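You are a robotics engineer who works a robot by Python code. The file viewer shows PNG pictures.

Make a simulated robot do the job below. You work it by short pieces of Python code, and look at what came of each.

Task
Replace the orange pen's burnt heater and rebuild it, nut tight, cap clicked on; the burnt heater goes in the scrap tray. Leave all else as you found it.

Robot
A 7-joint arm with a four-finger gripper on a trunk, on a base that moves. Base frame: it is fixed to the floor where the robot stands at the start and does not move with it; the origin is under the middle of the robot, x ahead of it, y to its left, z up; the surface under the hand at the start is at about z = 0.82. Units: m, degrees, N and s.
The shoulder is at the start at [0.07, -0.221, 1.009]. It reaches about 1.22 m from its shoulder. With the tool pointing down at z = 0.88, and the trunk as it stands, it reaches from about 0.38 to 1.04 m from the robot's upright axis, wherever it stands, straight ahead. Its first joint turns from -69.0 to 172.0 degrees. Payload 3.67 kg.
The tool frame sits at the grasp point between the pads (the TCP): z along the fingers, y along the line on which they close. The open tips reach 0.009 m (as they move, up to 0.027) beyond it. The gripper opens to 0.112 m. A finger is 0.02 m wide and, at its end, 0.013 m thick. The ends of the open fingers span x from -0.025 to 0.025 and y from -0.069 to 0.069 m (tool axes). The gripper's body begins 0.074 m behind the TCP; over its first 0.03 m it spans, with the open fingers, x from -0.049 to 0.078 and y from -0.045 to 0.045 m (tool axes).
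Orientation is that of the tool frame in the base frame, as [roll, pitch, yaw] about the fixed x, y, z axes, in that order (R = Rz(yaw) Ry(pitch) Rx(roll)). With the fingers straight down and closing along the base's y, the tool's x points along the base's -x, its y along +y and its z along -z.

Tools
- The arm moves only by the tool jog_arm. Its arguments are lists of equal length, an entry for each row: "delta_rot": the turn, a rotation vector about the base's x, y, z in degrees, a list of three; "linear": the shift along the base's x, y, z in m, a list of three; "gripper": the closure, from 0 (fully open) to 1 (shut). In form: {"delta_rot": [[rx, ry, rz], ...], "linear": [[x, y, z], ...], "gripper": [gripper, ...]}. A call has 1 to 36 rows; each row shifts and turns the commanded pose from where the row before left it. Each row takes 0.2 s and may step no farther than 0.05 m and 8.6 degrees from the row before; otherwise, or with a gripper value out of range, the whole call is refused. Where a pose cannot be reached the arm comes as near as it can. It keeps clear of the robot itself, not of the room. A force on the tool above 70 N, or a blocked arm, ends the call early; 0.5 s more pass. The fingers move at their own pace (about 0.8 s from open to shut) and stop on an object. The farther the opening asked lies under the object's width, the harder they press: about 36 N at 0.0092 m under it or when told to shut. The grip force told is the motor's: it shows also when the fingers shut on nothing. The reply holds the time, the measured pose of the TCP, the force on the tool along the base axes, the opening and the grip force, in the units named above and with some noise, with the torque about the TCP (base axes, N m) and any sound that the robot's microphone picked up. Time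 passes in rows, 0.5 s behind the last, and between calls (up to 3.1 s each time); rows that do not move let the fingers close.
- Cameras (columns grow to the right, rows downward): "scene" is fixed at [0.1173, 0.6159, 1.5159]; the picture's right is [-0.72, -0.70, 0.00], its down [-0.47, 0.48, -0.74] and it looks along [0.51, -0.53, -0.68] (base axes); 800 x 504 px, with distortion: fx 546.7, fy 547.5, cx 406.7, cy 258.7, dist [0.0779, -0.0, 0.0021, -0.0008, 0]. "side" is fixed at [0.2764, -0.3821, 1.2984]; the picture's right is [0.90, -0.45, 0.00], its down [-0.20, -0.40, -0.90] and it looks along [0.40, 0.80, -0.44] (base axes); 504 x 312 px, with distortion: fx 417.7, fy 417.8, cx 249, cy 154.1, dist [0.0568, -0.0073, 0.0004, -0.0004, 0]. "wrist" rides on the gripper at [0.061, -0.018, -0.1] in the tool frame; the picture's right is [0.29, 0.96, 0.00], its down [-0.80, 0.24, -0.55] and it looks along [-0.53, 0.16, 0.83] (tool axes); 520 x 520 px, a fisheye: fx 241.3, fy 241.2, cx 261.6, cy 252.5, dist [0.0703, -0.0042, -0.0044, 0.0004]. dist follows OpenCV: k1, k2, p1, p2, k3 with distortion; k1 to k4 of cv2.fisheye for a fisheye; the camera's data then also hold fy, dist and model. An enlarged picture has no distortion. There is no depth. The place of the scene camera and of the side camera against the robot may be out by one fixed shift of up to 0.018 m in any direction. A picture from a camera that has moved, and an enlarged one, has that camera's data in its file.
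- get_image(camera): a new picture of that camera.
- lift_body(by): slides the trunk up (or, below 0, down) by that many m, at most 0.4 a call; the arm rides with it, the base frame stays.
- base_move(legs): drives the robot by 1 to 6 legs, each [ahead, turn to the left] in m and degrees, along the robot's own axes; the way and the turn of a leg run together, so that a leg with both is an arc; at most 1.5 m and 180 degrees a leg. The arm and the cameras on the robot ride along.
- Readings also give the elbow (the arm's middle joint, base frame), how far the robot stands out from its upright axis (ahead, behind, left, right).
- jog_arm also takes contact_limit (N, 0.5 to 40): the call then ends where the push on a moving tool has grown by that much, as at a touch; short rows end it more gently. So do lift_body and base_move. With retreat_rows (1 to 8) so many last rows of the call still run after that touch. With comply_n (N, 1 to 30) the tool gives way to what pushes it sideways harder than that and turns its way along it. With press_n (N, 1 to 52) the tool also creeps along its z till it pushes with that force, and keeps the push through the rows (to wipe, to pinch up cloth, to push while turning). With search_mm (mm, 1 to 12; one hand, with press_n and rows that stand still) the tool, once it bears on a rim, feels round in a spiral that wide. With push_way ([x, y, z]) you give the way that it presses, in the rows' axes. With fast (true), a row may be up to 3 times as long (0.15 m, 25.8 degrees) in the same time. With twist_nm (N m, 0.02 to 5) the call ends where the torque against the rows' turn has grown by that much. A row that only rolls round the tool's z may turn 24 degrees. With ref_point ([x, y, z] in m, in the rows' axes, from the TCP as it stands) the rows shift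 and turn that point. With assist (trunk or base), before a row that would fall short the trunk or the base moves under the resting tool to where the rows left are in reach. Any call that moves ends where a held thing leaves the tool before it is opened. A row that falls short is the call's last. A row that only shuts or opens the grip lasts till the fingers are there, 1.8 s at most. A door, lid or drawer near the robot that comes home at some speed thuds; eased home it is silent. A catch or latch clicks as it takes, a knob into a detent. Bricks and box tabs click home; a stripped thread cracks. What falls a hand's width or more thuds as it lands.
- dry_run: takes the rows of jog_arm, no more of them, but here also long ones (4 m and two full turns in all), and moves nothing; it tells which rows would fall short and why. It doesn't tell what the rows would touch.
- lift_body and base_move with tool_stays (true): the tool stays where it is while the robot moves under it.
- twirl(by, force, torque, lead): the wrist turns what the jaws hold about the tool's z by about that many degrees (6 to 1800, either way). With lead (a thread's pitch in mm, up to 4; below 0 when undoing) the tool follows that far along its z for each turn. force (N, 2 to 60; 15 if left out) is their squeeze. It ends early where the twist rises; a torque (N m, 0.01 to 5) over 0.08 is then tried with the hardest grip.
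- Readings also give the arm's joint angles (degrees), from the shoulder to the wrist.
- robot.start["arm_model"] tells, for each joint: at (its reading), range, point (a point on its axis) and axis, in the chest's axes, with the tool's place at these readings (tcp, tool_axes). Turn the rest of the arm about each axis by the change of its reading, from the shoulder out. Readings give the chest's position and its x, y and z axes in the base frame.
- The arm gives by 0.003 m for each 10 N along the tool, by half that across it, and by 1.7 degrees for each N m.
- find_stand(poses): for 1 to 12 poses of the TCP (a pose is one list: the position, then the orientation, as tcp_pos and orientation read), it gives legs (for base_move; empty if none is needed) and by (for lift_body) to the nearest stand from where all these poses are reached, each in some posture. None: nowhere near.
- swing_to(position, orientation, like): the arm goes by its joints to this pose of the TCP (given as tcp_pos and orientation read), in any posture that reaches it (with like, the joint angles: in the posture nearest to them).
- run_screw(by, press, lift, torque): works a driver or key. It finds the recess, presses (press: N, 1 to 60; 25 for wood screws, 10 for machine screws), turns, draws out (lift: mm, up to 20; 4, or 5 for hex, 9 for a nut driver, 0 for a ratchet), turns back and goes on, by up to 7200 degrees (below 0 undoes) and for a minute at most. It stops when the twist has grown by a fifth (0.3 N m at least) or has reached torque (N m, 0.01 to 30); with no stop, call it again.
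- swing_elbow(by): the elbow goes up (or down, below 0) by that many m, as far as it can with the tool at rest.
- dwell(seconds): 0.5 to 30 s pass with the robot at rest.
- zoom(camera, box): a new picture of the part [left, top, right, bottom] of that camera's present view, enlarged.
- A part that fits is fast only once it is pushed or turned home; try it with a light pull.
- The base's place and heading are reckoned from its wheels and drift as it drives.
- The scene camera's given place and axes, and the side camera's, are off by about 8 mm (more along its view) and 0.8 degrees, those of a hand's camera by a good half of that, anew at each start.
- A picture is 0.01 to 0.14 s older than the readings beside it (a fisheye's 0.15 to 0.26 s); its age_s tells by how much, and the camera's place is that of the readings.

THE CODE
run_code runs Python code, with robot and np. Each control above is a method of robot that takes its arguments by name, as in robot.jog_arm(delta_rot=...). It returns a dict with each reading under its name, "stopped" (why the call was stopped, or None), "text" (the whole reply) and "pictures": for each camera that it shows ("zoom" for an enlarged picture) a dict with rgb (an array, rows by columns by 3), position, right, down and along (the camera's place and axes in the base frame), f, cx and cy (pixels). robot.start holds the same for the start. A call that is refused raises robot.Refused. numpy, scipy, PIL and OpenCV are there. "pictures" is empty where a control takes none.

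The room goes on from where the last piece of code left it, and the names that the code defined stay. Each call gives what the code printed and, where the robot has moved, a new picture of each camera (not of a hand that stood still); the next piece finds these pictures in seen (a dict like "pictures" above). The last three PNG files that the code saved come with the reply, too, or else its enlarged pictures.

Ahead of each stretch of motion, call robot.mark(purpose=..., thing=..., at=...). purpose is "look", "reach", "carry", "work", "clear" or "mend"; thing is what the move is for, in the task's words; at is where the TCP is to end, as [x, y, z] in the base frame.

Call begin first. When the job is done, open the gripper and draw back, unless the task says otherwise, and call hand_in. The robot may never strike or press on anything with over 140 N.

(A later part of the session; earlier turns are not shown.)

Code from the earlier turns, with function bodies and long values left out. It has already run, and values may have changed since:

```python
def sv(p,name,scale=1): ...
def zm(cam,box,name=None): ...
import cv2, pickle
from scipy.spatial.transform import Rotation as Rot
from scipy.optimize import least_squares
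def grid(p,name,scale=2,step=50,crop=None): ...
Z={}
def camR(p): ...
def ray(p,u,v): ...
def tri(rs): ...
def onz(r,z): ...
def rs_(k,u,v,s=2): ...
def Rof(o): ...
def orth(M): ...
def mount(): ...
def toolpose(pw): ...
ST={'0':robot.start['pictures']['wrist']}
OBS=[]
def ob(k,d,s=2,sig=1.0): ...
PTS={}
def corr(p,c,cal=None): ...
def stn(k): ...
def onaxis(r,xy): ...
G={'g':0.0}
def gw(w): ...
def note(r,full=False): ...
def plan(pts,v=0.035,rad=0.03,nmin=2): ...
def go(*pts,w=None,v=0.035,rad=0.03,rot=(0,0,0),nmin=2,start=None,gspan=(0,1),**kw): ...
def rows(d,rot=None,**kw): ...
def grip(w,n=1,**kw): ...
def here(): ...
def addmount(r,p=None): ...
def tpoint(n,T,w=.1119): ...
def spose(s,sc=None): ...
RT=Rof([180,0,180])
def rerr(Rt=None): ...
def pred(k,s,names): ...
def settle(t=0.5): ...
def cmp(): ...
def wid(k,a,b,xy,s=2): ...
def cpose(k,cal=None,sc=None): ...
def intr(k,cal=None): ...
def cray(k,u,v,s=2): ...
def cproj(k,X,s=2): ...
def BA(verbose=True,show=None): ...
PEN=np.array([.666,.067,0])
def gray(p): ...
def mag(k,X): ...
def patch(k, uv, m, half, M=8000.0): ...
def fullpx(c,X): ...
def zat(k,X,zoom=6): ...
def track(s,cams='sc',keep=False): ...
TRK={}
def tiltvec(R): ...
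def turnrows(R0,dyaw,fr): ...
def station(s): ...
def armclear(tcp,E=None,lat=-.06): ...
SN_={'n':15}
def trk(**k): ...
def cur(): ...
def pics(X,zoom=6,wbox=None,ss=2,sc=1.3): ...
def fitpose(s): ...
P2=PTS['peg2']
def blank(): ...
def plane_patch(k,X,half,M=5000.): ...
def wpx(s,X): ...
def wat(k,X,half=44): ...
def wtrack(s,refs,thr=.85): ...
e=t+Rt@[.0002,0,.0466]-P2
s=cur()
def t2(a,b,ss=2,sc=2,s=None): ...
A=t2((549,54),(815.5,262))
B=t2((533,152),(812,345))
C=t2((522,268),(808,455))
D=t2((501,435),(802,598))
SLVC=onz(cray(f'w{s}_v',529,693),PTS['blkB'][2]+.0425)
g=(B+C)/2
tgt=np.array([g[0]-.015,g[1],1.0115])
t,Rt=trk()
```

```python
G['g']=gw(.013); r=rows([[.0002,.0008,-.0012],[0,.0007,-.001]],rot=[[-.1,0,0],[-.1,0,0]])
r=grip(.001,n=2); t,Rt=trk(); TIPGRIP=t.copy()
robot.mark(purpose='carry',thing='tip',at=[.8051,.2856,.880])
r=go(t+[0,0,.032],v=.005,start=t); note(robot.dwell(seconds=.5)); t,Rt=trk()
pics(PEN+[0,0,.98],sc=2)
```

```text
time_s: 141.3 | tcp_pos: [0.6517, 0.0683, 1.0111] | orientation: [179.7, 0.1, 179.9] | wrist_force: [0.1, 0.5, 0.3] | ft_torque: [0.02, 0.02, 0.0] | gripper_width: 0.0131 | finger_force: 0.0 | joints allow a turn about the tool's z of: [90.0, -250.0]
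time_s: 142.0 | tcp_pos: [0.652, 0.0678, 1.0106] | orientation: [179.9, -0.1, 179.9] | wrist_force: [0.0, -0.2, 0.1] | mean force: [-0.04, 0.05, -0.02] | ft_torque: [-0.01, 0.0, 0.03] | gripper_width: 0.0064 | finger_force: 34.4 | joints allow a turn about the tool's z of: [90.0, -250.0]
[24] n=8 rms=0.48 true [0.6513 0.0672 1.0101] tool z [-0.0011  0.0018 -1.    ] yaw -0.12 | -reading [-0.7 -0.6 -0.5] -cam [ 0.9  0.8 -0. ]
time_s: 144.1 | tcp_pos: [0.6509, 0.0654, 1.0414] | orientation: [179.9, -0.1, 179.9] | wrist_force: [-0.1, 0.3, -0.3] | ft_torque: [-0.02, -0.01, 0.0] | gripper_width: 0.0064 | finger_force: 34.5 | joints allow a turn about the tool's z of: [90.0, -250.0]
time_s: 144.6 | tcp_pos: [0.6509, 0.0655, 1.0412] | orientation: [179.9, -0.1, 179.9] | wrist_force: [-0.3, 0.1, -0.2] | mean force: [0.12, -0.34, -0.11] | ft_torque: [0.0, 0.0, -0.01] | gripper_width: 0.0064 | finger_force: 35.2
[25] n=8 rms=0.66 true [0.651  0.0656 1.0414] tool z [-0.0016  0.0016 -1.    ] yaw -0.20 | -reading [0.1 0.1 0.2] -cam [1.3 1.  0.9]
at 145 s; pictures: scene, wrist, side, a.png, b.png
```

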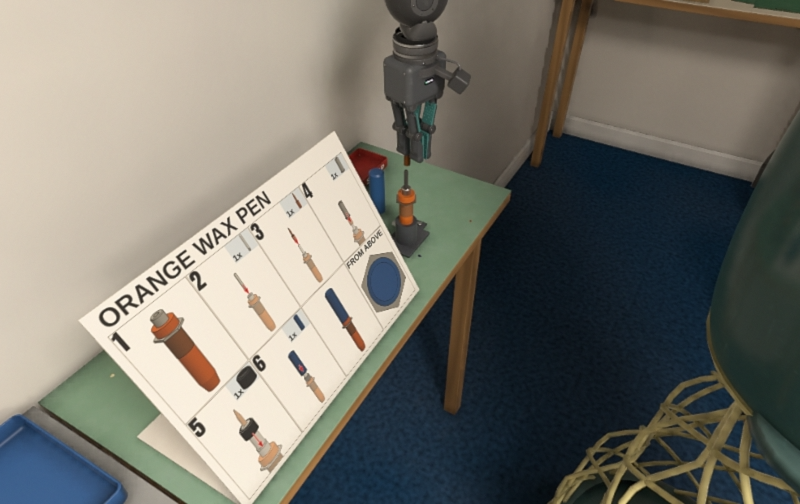

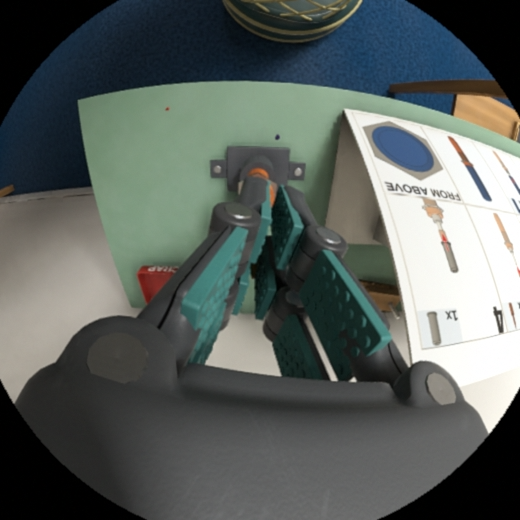

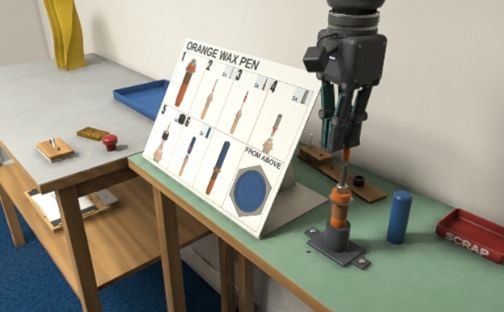

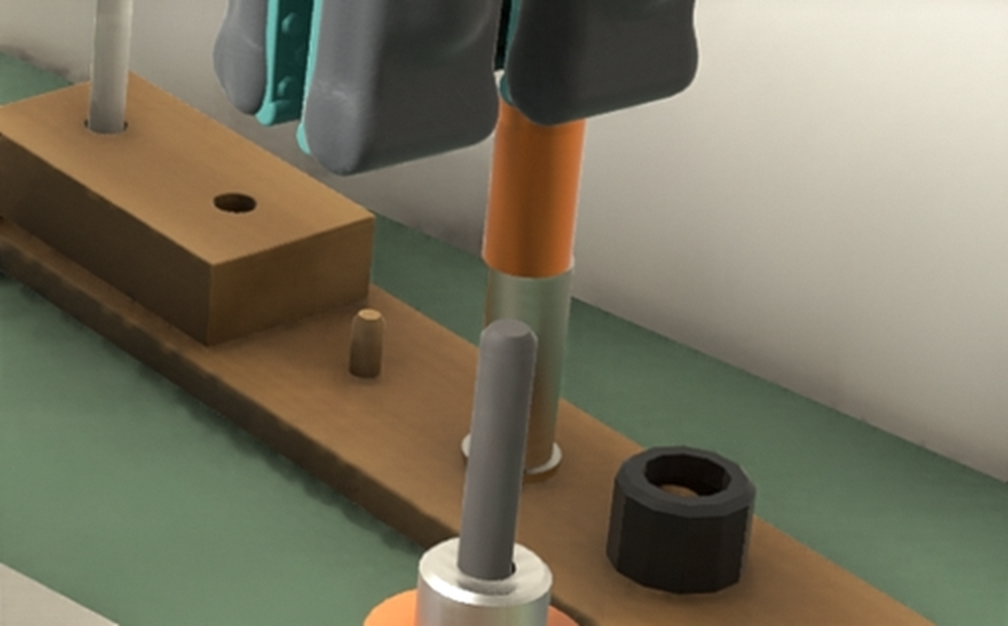

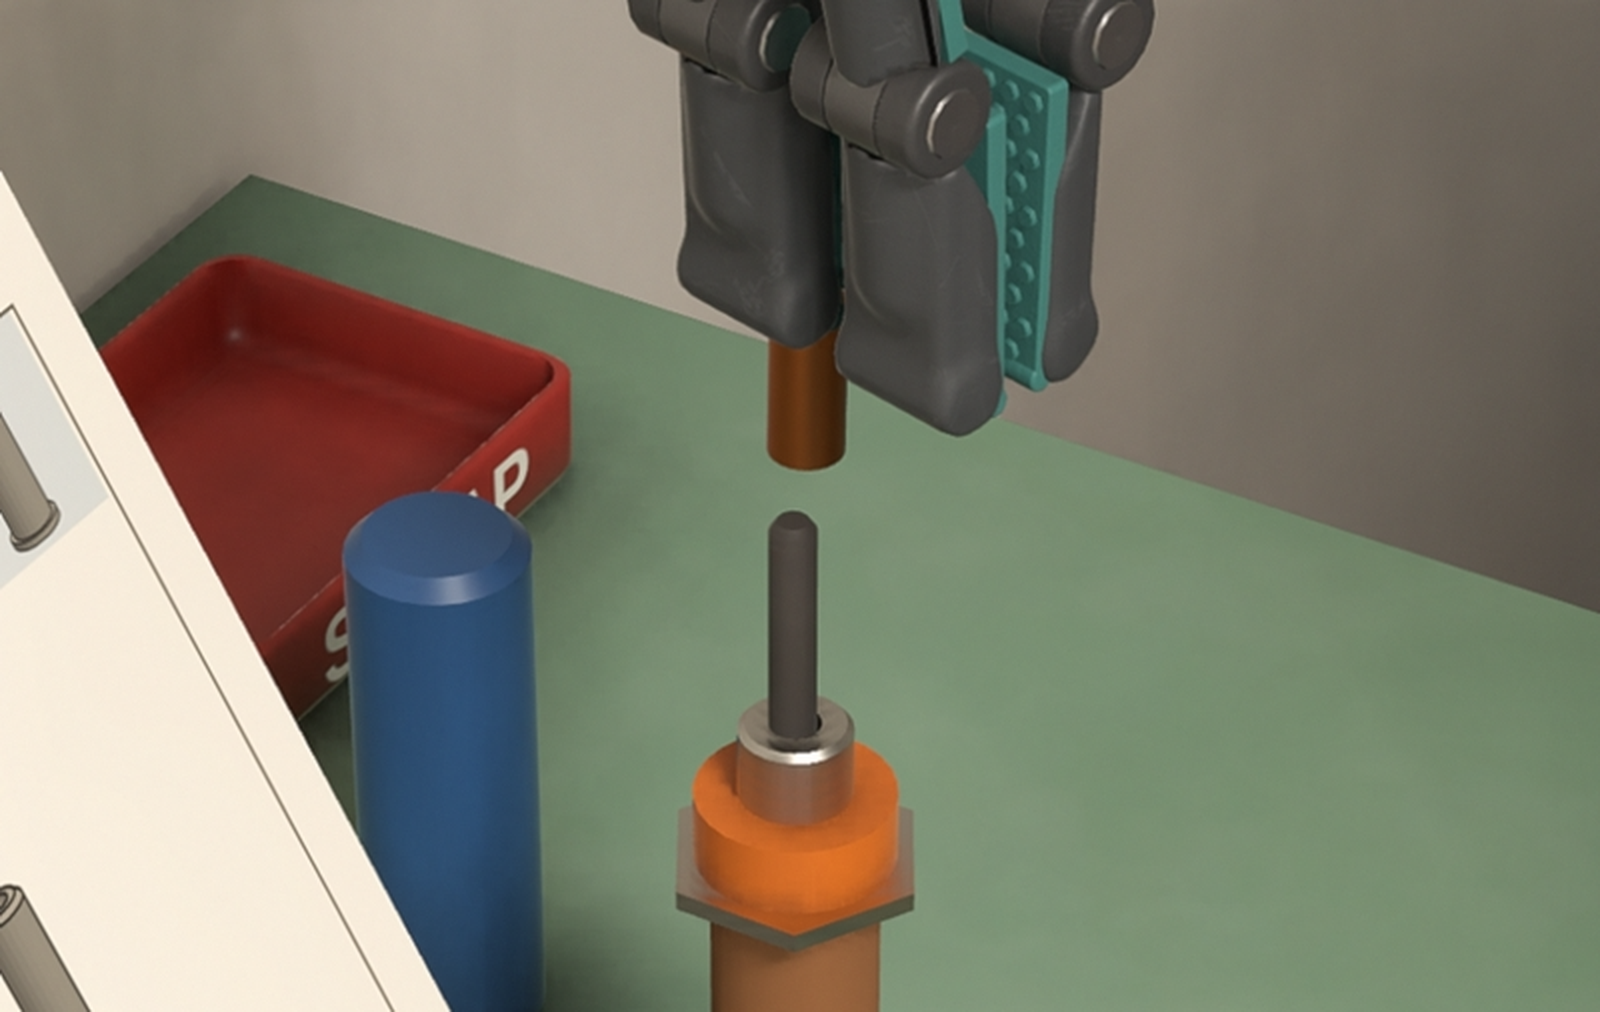

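```python
from scipy.ndimage import map_coordinates,gaussian_filter1d
def cylfit(keys,xy,z0,z1,rad,srch=.002,n=14,lean=(0,0),zr=None,quiet=False):
    # axis: p(z)=xy+lean*(z-zm); edges sought in each picture
    zm_=(z0+z1)/2; A=[];b=[];W=[]
    for i,k in enumerate(keys):
        o,_=cpose(k); a=np.asarray(Z[k]['rgb'],float); za,zb=zr[i] if zr else (z0,z1)
        for z in np.linspace(za,zb,n):
            c=np.r_[np.array(xy[:2])+np.array(lean)*(z-zm_),z]; v=c-o; nn=np.array([-v[1],v[0],0]); nn/=np.linalg.norm(nn)
            st=2e-5; u=np.arange(-rad-srch-.0005,rad+srch+.0005,st); prof=0
            for dz in (-.0003,0,.0003):
                uv=cproj(k,c+[0,0,dz]+u[:,None]*nn,1)-.5; prof=prof+np.stack([map_coordinates(a[...,j],[uv[:,1],uv[:,0]],order=1,mode='nearest') for j in range(3)],1)
            g=np.linalg.norm(gaussian_filter1d(prof,7,axis=0,order=1),axis=1); m=int(round(2*rad/st)); sc=np.sqrt(g[:-m]*g[m:]); j=int(np.argmax(sc))
            j1=max(j-12,0)+int(np.argmax(g[max(j-12,0):j+13])); j2=j+m-12+int(np.argmax(g[j+m-12:j+m+13]))
            A.append([nn[0],nn[1],nn[0]*(z-zm_),nn[1]*(z-zm_)]); b.append(nn@c+(u[j1]+u[j2])/2); W.append(u[j2]-u[j1])
    A=np.array(A);b=np.array(b)
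    f=least_squares(lambda x:np.r_[(A@x-b)/5e-5,x[2:]/.1],np.r_[xy[:2],lean],loss='cauchy',x_scale=[.001,.001,.03,.03])
    f=least_squares(lambda x:np.r_[(A@x-b)/5e-5,x[2:]/.1],least_squares(lambda x:np.r_[(A@x-b)/5e-5,x[2:]/.1],np.r_[xy[:2],lean],loss='soft_l1').x,loss='cauchy')
    x=f.x
    if not quiet: print('axis at z=%.4f'%zm_,x[:2],'lean',x[2:],'dia %.2f'%(1000*np.median(W)),'inliers',int((np.abs(f.fun[:-2])<3).sum()),'/',len(b))
    return lambda z:np.r_[x[:2]+x[2:]*(z-zm_),z]
s=cur(); K=[f's{s}_v',f'c{s}_v']
B=t2((527.5,256),(806,450)); ax=cylfit(K,B,B[2]+.002,B[2]+.016,.00535)
TIPB=Rt.T@(ax(B[2])-t); TIPD=Rt.T@(ax(0)-ax(1)); print('tip bottom in tool',TIPB,'dir',TIPD)
HT=t2((510,329),(793,520)); hax=cylfit(K,HT,.948,.976,.0035)
sax=cylfit(K,PEN,.933,.940,.0085,srch=.001); print(PEN)
P3=PTS['peg3']; tgt=P3-RT@TIPB+[0,0,.005]; print(tgt,armclear(tgt-[0,0,.017]))
```

```text
[0.6658 0.0662 0.989 ] gap 0.3
axis at z=0.9980 [0.6656 0.0661] lean [0.0217 0.002 ] dia 10.74 inliers 25 / 28
tip bottom in tool [-0.0145  0.0005  0.0523] dir [ 0.0201 -0.0037  1.    ]
[0.6661 0.0682 0.9777] gap 0.0
axis at z=0.9620 [0.6661 0.0682] lean [ 0.0055 -0.0048] dia 7.02 inliers 26 / 28
axis at z=0.9365 [0.666  0.0677] lean [-0.0414 -0.0109] dia 16.93 inliers 24 / 28
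[0.6659 0.0676 0.    ]
[0.8057 0.2851 0.8958] 0.048
at 145 s; pictures: none, as the robot has not moved
```

```python
r=go([.82,.075,1.05],[.82,.2,.985],[tgt[0],tgt[1],.955],tgt,v=.035,rad=.04,start=t); note(robot.dwell(seconds=.5))
t,Rt=trk(); t,Rt=wtrack(cur(),['w19_v','w19_L']); s=cur(); print((t+Rt@TIPB-P3)*1000)
print({o[1]:(cproj(o[0],PTS[o[1]],1)-.5-o[2:4]).round(1).tolist() for o in OBS if o[0][0]=='w' and stn(o[0])==s})
zat(f's{s}_v',P3+[0,0,.008]); sv(Z[f's{s}_v'],'a.png',2); print(cproj(f's{s}_v',t+Rt@TIPB),cproj(f's{s}_v',P3))
```

```text
time_s: 148.0 | tcp_pos: [0.8058, 0.2856, 0.8944] | orientation: [179.9, -0.1, 179.9] | wrist_force: [1.2, 0.3, -0.2] | ft_torque: [0.02, 0.01, -0.01] | gripper_width: 0.0064 | finger_force: 34.4 | joints allow a turn about the tool's z of: [50.0, -230.0]
time_s: 148.5 | tcp_pos: [0.8055, 0.2855, 0.8948] | orientation: [179.9, -0.1, 179.9] | wrist_force: [0.7, -0.5, 0.0] | mean force: [0.38, -0.43, -0.21] | ft_torque: [0.01, 0.0, -0.02] | gripper_width: 0.0064 | finger_force: 34.5
[26] n=5 rms=0.84 true [0.8065 0.2861 0.8944] tool z [-0.0014  0.0014 -1.    ] yaw -0.19 | -reading [ 1.   0.6 -0.4] -cam [1.8 1.1 0. ]
['blkTL', 'heatTop', 'foot', 'rackNR', 'rackFR']
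[26] n=10 rms=2.08 true [0.8061 0.2858 0.8946] tool z [-0.0033  0.0013 -1.    ] yaw -0.44 | -reading [ 0.6  0.3 -0.2] -cam [1.4 0.9 0.3]
[0.2562 0.6724 3.7577]
{'blkTL': [1.8, -1.4], 'heatTop': [2.1, 3.4], 'foot': [-0.0, 4.8], 'rackNR': [-2.8, -2.3], 'rackFR': [-2.2, -1.0]}
[499.7646 332.8034] [499.1826 352.3331]
at 148 s; pictures: scene, wrist, side, a.png
```

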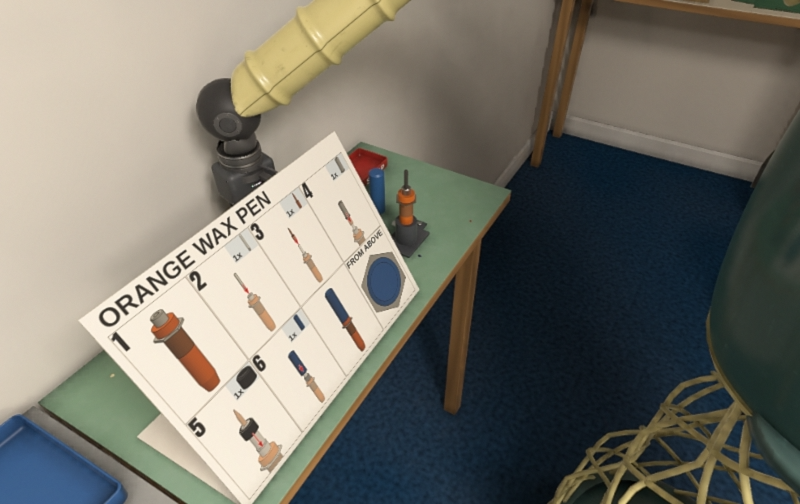

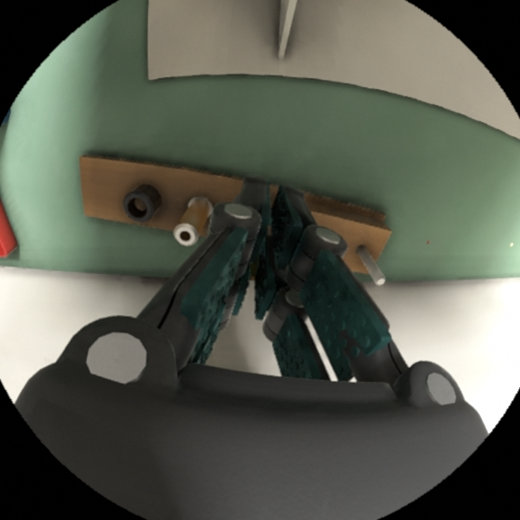

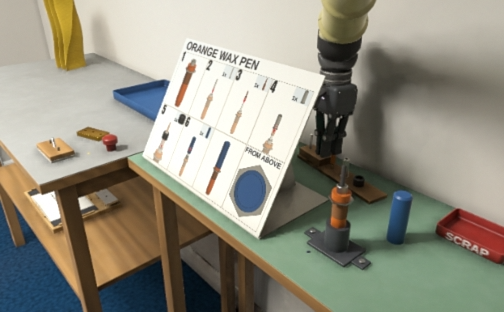

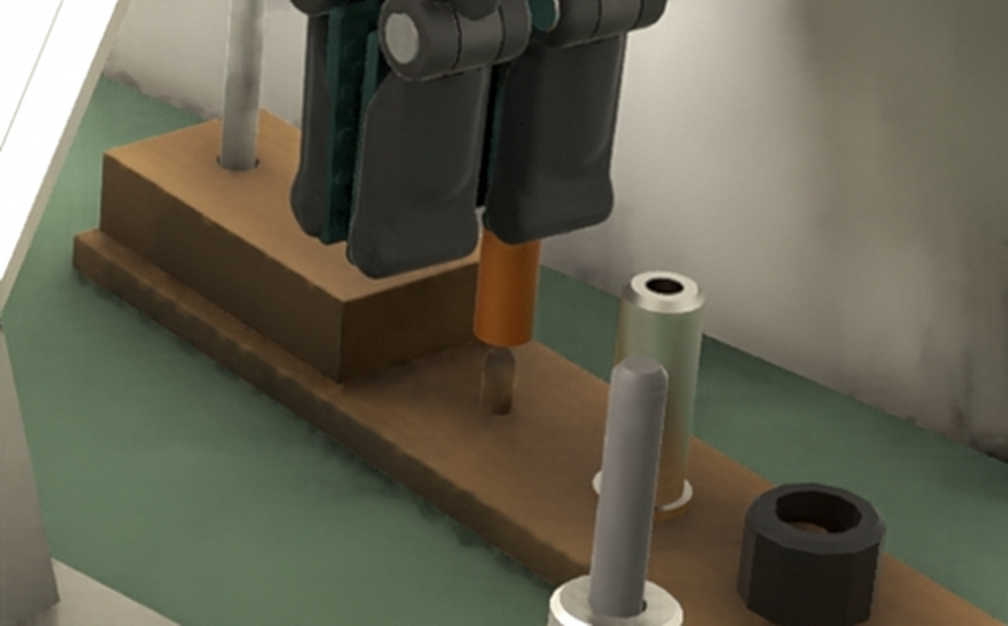

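```python
OBS.extend(TRK[s])
r=rows([[-.0003,-.0002,-.001],[-.0003,-.0001,-.001]]+[[0,0,-.0012]]*14,contact_limit=3)
t,Rt=trk(); print((t+Rt@TIPB-P3)*1000)
s=cur(); zat(f's{s}_v',P3+[0,0,.008]); sv(Z[f's{s}_v'],'a.png',1.5)
```

```text
time_s: 152.3 | tcp_pos: [0.8059, 0.2865, 0.8785] | orientation: [179.9, -0.1, 179.9] | wrist_force: [-0.7, -0.3, 1.3] | ft_torque: [0.03, 0.01, -0.01] | gripper_width: 0.0064 | finger_force: 34.8 | joints allow a turn about the tool's z of: [60.0, -230.0] | stopped in row 16: the force on the tool changed by as much as was asked; the commanded pose now lies on the row's line, as far along as the tool got
[27] n=4 rms=0.50 true [0.8055 0.2868 0.8786] tool z [-0.0011  0.0011 -1.    ] yaw -0.25 | -reading [-0.4  0.3  0.1] -cam [ 1.1  1.7 -1.1]
[ -0.1903   1.7121 -12.2093]
at 152 s; pictures: scene, wrist, side, a.png
```

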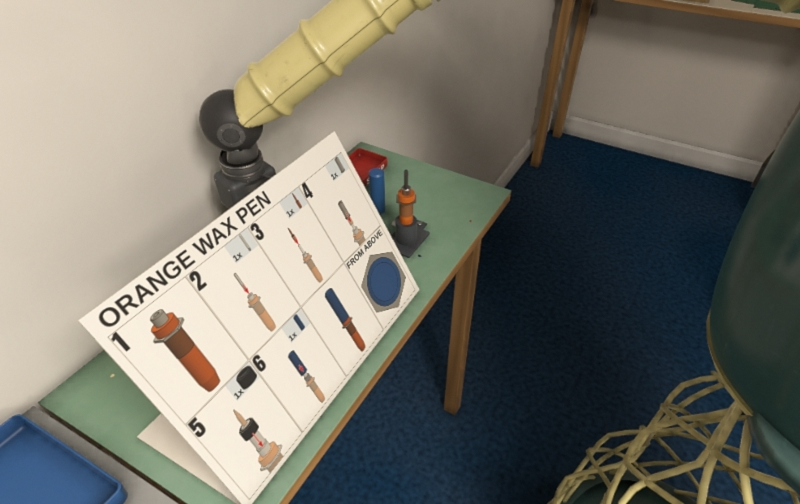

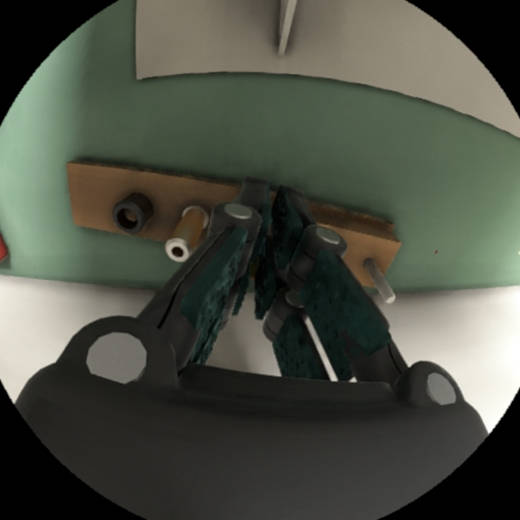

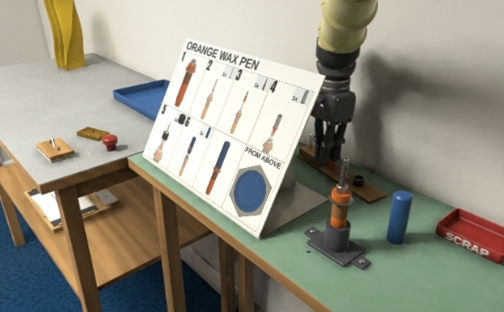

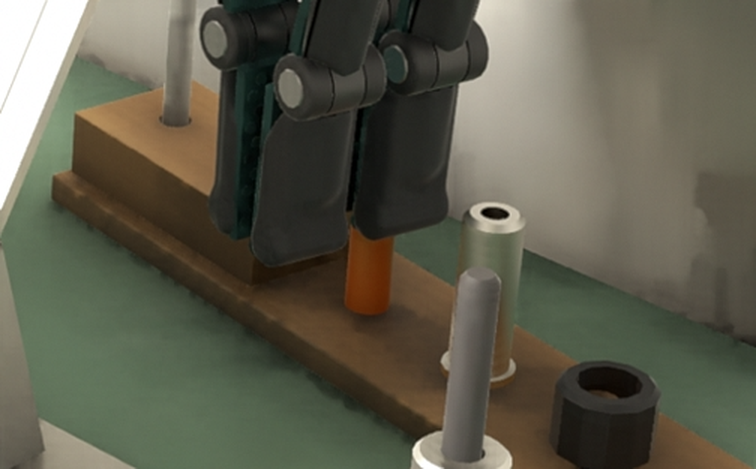

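```python
robot.mark(purpose='clear',thing='tip',at=[.8055,.286,.95])
r=grip(.020,n=2); t,Rt=trk(); t,Rt=wtrack(cur(),['w19_v','w19_L']); s=cur(); OBS.extend(TRK[s]); S_TIP=s
Z[f'w{s}_tip']=zm('wrist',[208,190,296,278]); wat(f'w{s}_ht',PTS['heatTop']-[0,0,.015],50)
tgt=np.array([HT[0]-.015,HT[1],.9855])
robot.mark(purpose='reach',thing='burnt heater',at=tgt.tolist())
r=go(t+[0,0,.075],[.82,.2,.99],[.81,.075,1.035],[tgt[0],tgt[1],1.04],tgt,v=.04,rad=.03,start=t); note(robot.dwell(seconds=.5))
t,Rt=trk(); print('heater in tool',Rt.T@(hax(.968)-t))
zat(f's{cur()}_v',P3+[0,0,.015]); sv(Z[f's{cur()}_v'],'a.png',2); sv(Z[f'w{s}_tip'],'b.png',1.5); sv(Z[f'w{s}_ht'],'c.png',1.5); pred(f'w{s}_ht',1.5,['heatTop','hole2','blkTL','blkTFL'])
print('tray',[tri([cray('w0_tray',*a),cray('c4_pen',*b)]) for a,b in [((240,385),(563,392)),((300,708),(232,283))]])
print([onz(cray('w0_tray',*q),.84) for q in [(235,380),(840,398),(845,722),(298,712)]])
```

```text
time_s: 153.0 | tcp_pos: [0.8061, 0.2864, 0.8782] | orientation: [179.9, -0.1, 179.9] | wrist_force: [-0.3, 0.2, -0.8] | mean force: [0.01, 0.19, 0.28] | ft_torque: [0.0, 0.03, -0.01] | gripper_width: 0.0198 | finger_force: 0.1 | joints allow a turn about the tool's z of: [60.0, -230.0]
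[28] n=4 rms=0.65 true [0.8058 0.2868 0.8783] tool z [-0.0011  0.001  -1.    ] yaw -0.18 | -reading [-0.3  0.4  0.1] -cam [ 1.2  1.8 -1.1]
['blkTL', 'foot', 'rackNR', 'rackFR']
[28] n=8 rms=1.98 true [0.8055 0.2862 0.8784] tool z [-0.0024 -0.0019 -1.    ] yaw -0.55 | -reading [-0.6 -0.2  0.2] -cam [ 0.9  1.2 -1. ]
time_s: 156.5 | tcp_pos: [0.6515, 0.0669, 0.987] | orientation: [179.9, -0.1, 179.9] | wrist_force: [-0.1, 0.5, 0.1] | ft_torque: [0.0, -0.01, -0.02] | gripper_width: 0.0198 | finger_force: 0.0 | joints allow a turn about the tool's z of: [120.0, -250.0]
time_s: 157.0 | tcp_pos: [0.6517, 0.0672, 0.9869] | orientation: [179.9, -0.1, 179.9] | wrist_force: [0.2, -0.6, 0.0] | mean force: [0.17, -0.31, 0.07] | ft_torque: [-0.02, -0.05, 0.0] | gripper_width: 0.0198 | finger_force: 0.0
[29] n=8 rms=0.49 true [0.6509 0.0666 0.9868] tool z [-0.0013  0.001  -1.    ] yaw -0.13 | -reading [-0.8 -0.6 -0.1] -cam [ 1.7  0.8 -0.6]
heater in tool [-0.0153  0.0016  0.0188]
w28_ht {'heatTop': [424.9, 489.6], 'hole2': [253.3, 243.5], 'blkTL': [496.4, 118.3], 'blkTFL': [311.6, 403.3]}
tray [(array([ 0.8709, -0.0808,  0.8404]), [np.float64(0.1), np.float64(0.1)]), (array([ 0.9437, -0.0633,  0.8401]), [np.float64(1.0), np.float64(1.0)])]
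[array([ 0.8702, -0.0819,  0.84  ]), array([0.8438, 0.0238, 0.84  ]), array([0.9191, 0.0407, 0.84  ]), array([ 0.9462, -0.0634,  0.84  ])]
at 157 s; pictures: scene, wrist, side, a.png, b.png, c.png
```

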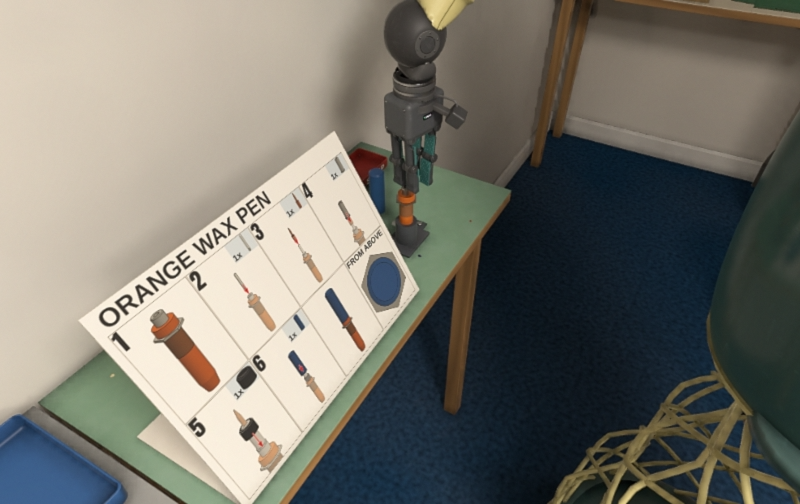

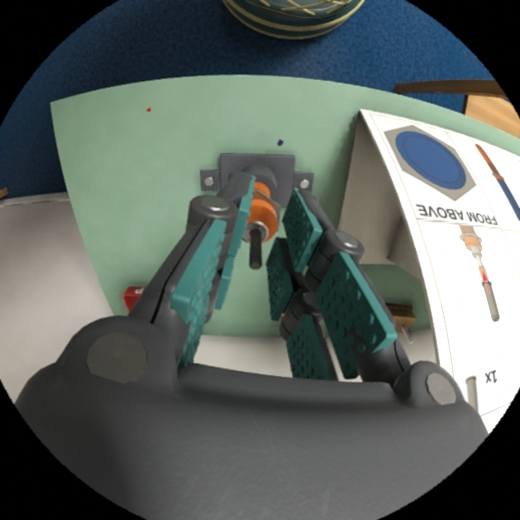

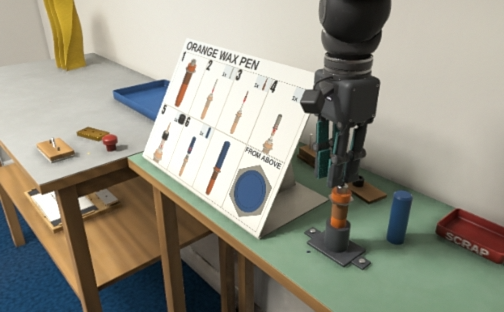

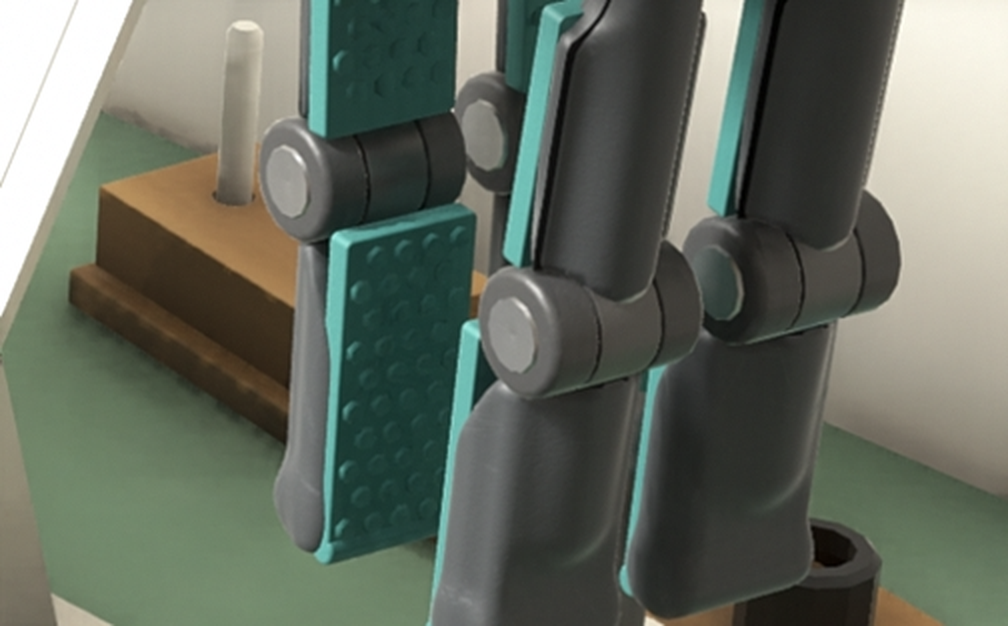

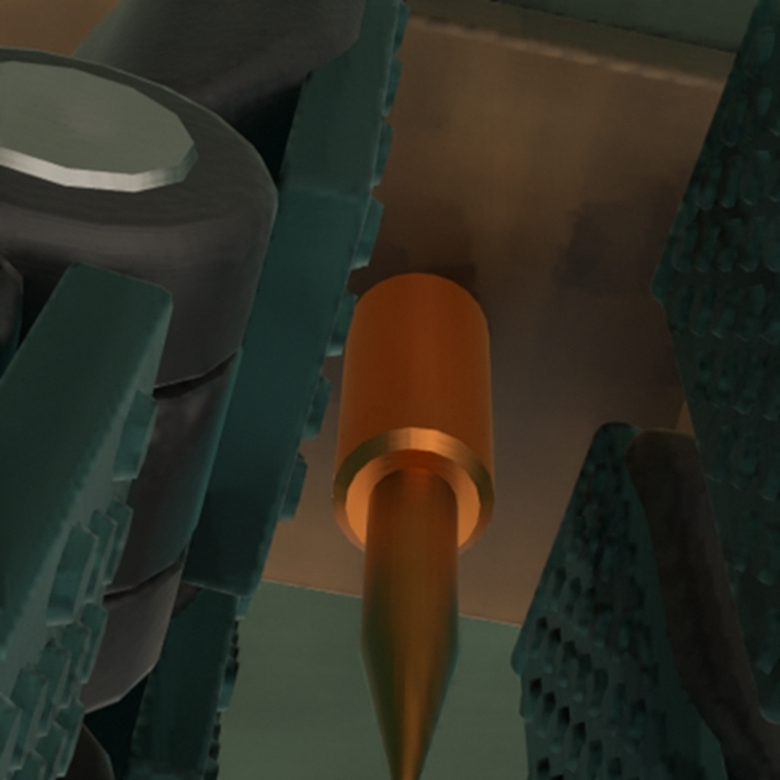

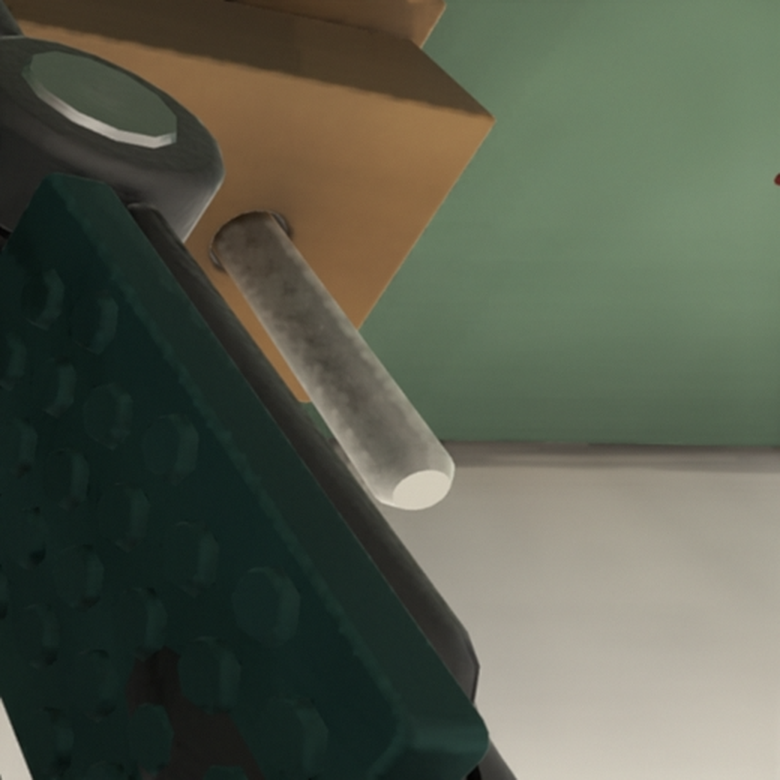

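```python
ob('w28_ht',{'heatTop':(421,489),'hole2':(250,241),'blkTL':(494,120)},s=1.5); OBS[:]=[o for o in OBS if o[0]!='w28_blkTL']
G['g']=gw(.013); r=rows([[.0001,.0006,-.0005],[0,.0005,-.0005]])
r=grip(.0025,n=2); t,Rt=trk(); HGRIP=t.copy()
robot.mark(purpose='carry',thing='burnt heater',at=[.878,-.014,.874])
r=go(t+[0,0,.032],v=.005,start=t); t,Rt=trk()
pics(PEN+[0,0,.96],sc=2)
```

```text
time_s: 157.9 | tcp_pos: [0.6499, 0.0689, 0.9853] | orientation: [179.9, -0.2, 179.9] | wrist_force: [0.5, 0.0, 0.1] | ft_torque: [0.02, -0.04, -0.01] | gripper_width: 0.0128 | finger_force: 0.0 | joints allow a turn about the tool's z of: [120.0, -250.0]
time_s: 158.7 | tcp_pos: [0.6506, 0.0681, 0.9857] | orientation: [-180.0, -0.2, 179.9] | wrist_force: [0.2, -0.6, -0.5] | mean force: [-0.11, -0.84, -0.14] | ft_torque: [-0.04, 0.02, 0.0] | gripper_width: 0.0068 | finger_force: 14.8 | joints allow a turn about the tool's z of: [120.0, -250.0]
[30] n=8 rms=0.59 true [0.6508 0.0685 0.9858] tool z [-0.0023  0.0005 -1.    ] yaw -0.13 | -reading [0.2 0.4 0.1] -cam [1.1 0.1 0.4]
time_s: 160.9 | tcp_pos: [0.6503, 0.0669, 1.0168] | orientation: [179.9, -0.2, 179.9] | wrist_force: [-0.5, -0.7, -0.5] | ft_torque: [-0.01, 0.01, 0.01] | gripper_width: 0.0068 | finger_force: 14.6 | joints allow a turn about the tool's z of: [120.0, -250.0]
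[31] n=8 rms=0.69 true [0.6506 0.0672 1.0164] tool z [-0.0018  0.0014 -1.    ] yaw -0.15 | -reading [ 0.3  0.3 -0.4] -cam [1.3 0.7 0.3]
at 161 s; pictures: scene, wrist, side, a.png, b.png
```

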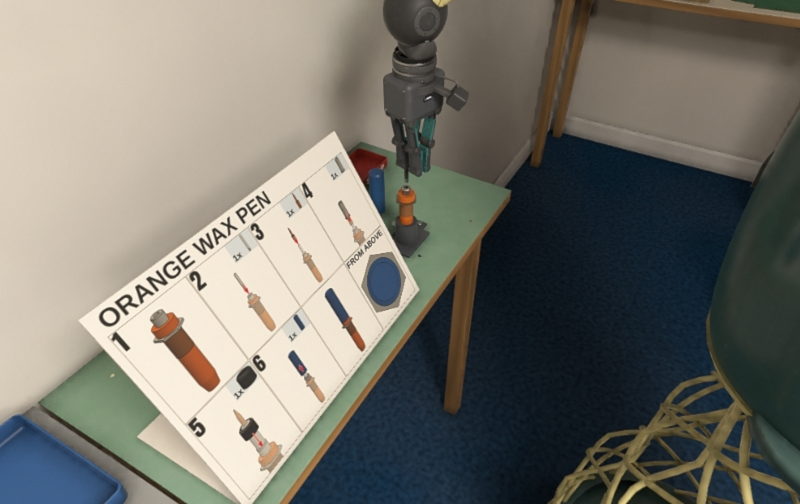

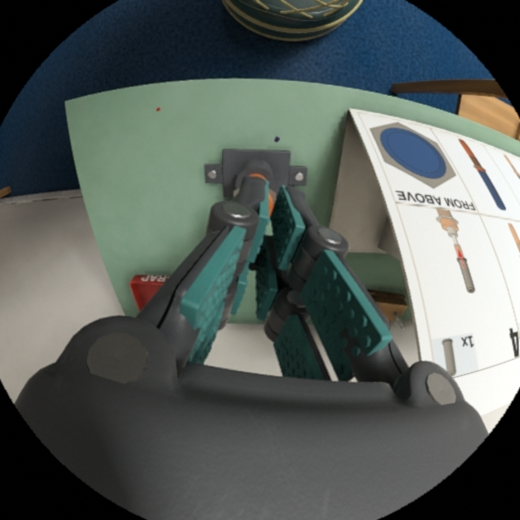

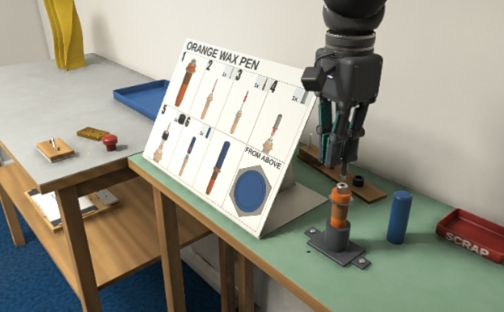

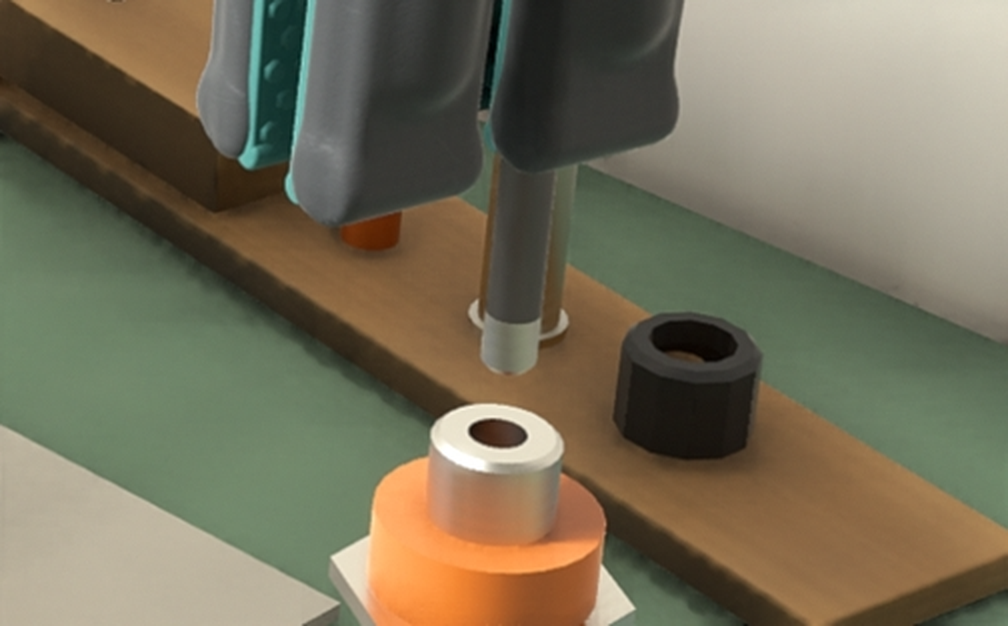

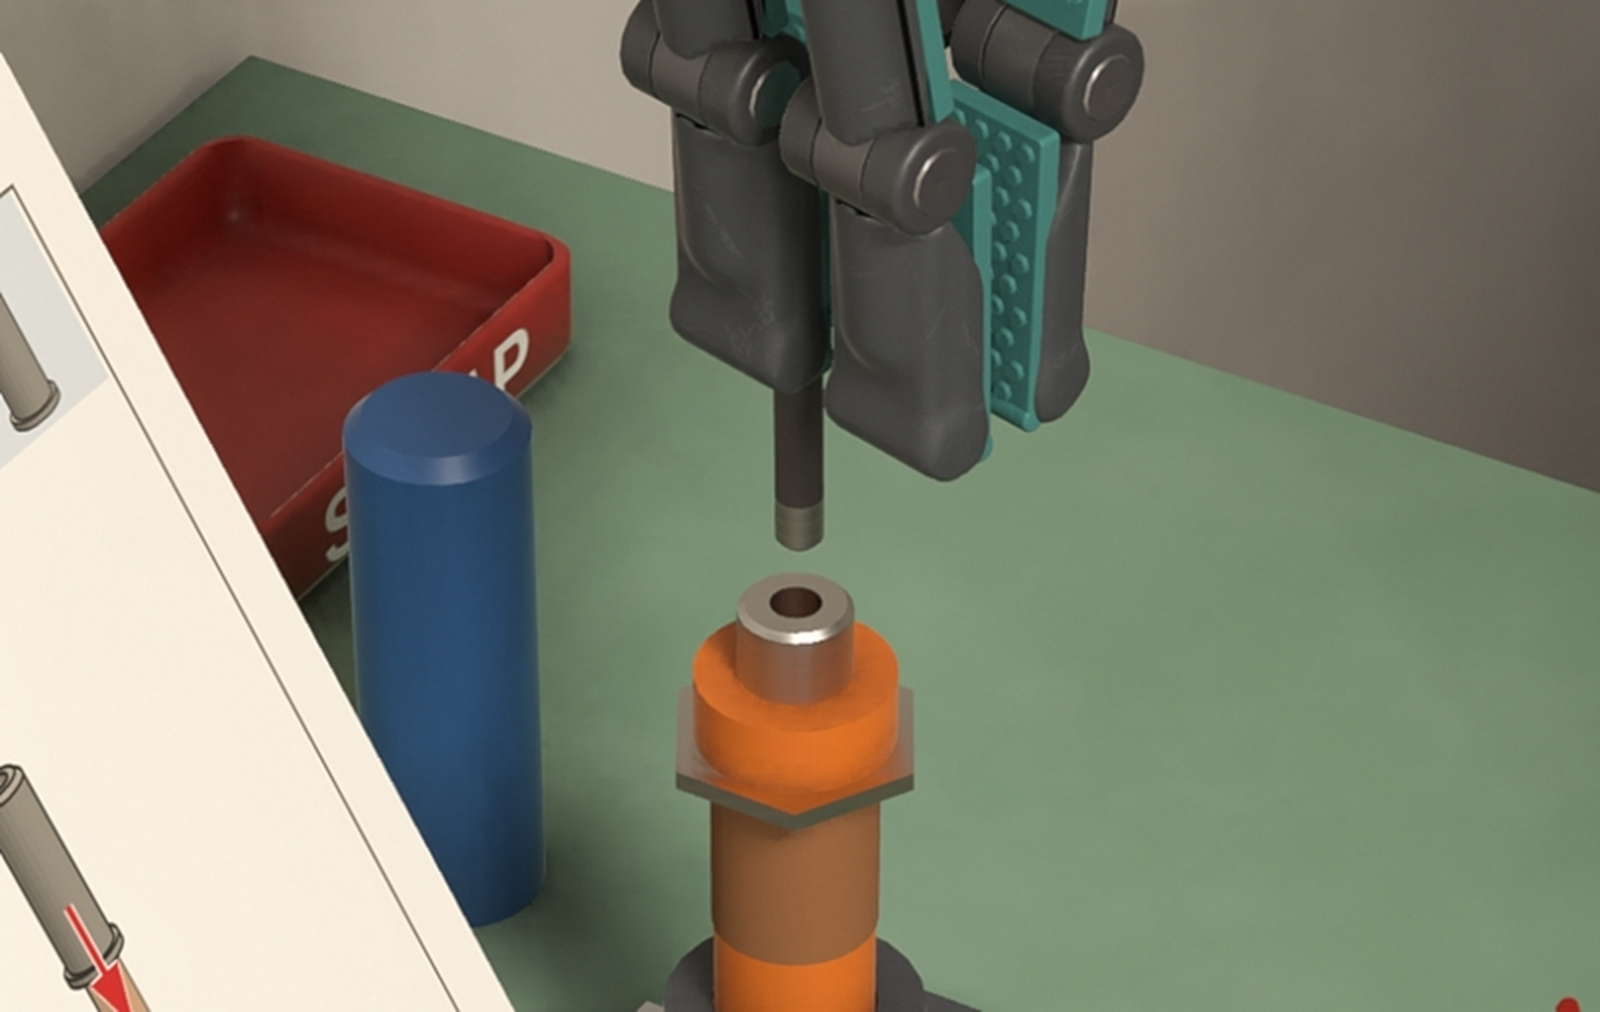

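```python
HOLE=t2((498,433),(796,602.5)); HB=t2((508,365),(799,541)); HBT=Rt.T@(HB-t); print(HBT); print('hole dia',wid(f'c{cur()}_v',(769.5,602),(822.5,602),PEN))
R20=Rot.from_euler('y',-20,degrees=True).as_matrix()@RT
tgt=np.array([.919,-.008,.828])-R20@HBT; print(tgt)
robot.mark(purpose='carry',thing='burnt heater',at=(tgt-[0,0,.006]).tolist())
r=go([.76,.02,1.02],[tgt[0]-.005,tgt[1],.97],tgt,v=.035,rad=.05,start=t,rot=(0,-20,0))
r=rows([[0,0,-.0012]]*8,contact_limit=2)
SN_['n']+=1; station(cur()); pics(np.array([.895,-.02,.845]),zoom=4)
```

```text
[0.6659 0.0677 0.9429] gap 0.1
[0.6659 0.0672 0.9534] gap 0.1
[-0.0154 -0.0001  0.0629]
hole dia 7.66
[ 0.883  -0.0079  0.8819]
time_s: 163.8 | tcp_pos: [0.8833, -0.0041, 0.8843] | orientation: [179.9, 19.9, 179.8] | wrist_force: [-0.5, 0.1, 0.4] | ft_torque: [0.0, -0.04, -0.02] | gripper_width: 0.0068 | finger_force: 14.5 | joints allow a turn about the tool's z of: [160.0, -240.0]
time_s: 165.6 | tcp_pos: [0.8823, -0.006, 0.8772] | orientation: [179.9, 20.1, 179.9] | wrist_force: [-1.3, -0.3, 0.6] | ft_torque: [-0.02, -0.04, 0.01] | gripper_width: 0.0068 | finger_force: 14.1 | joints allow a turn about the tool's z of: [160.0, -240.0] | stopped in row 7: the force on the tool changed by as much as was asked; the commanded pose now lies on the row's line, as far along as the tool got
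at 166 s; pictures: scene, wrist, side, a.png, b.png
```

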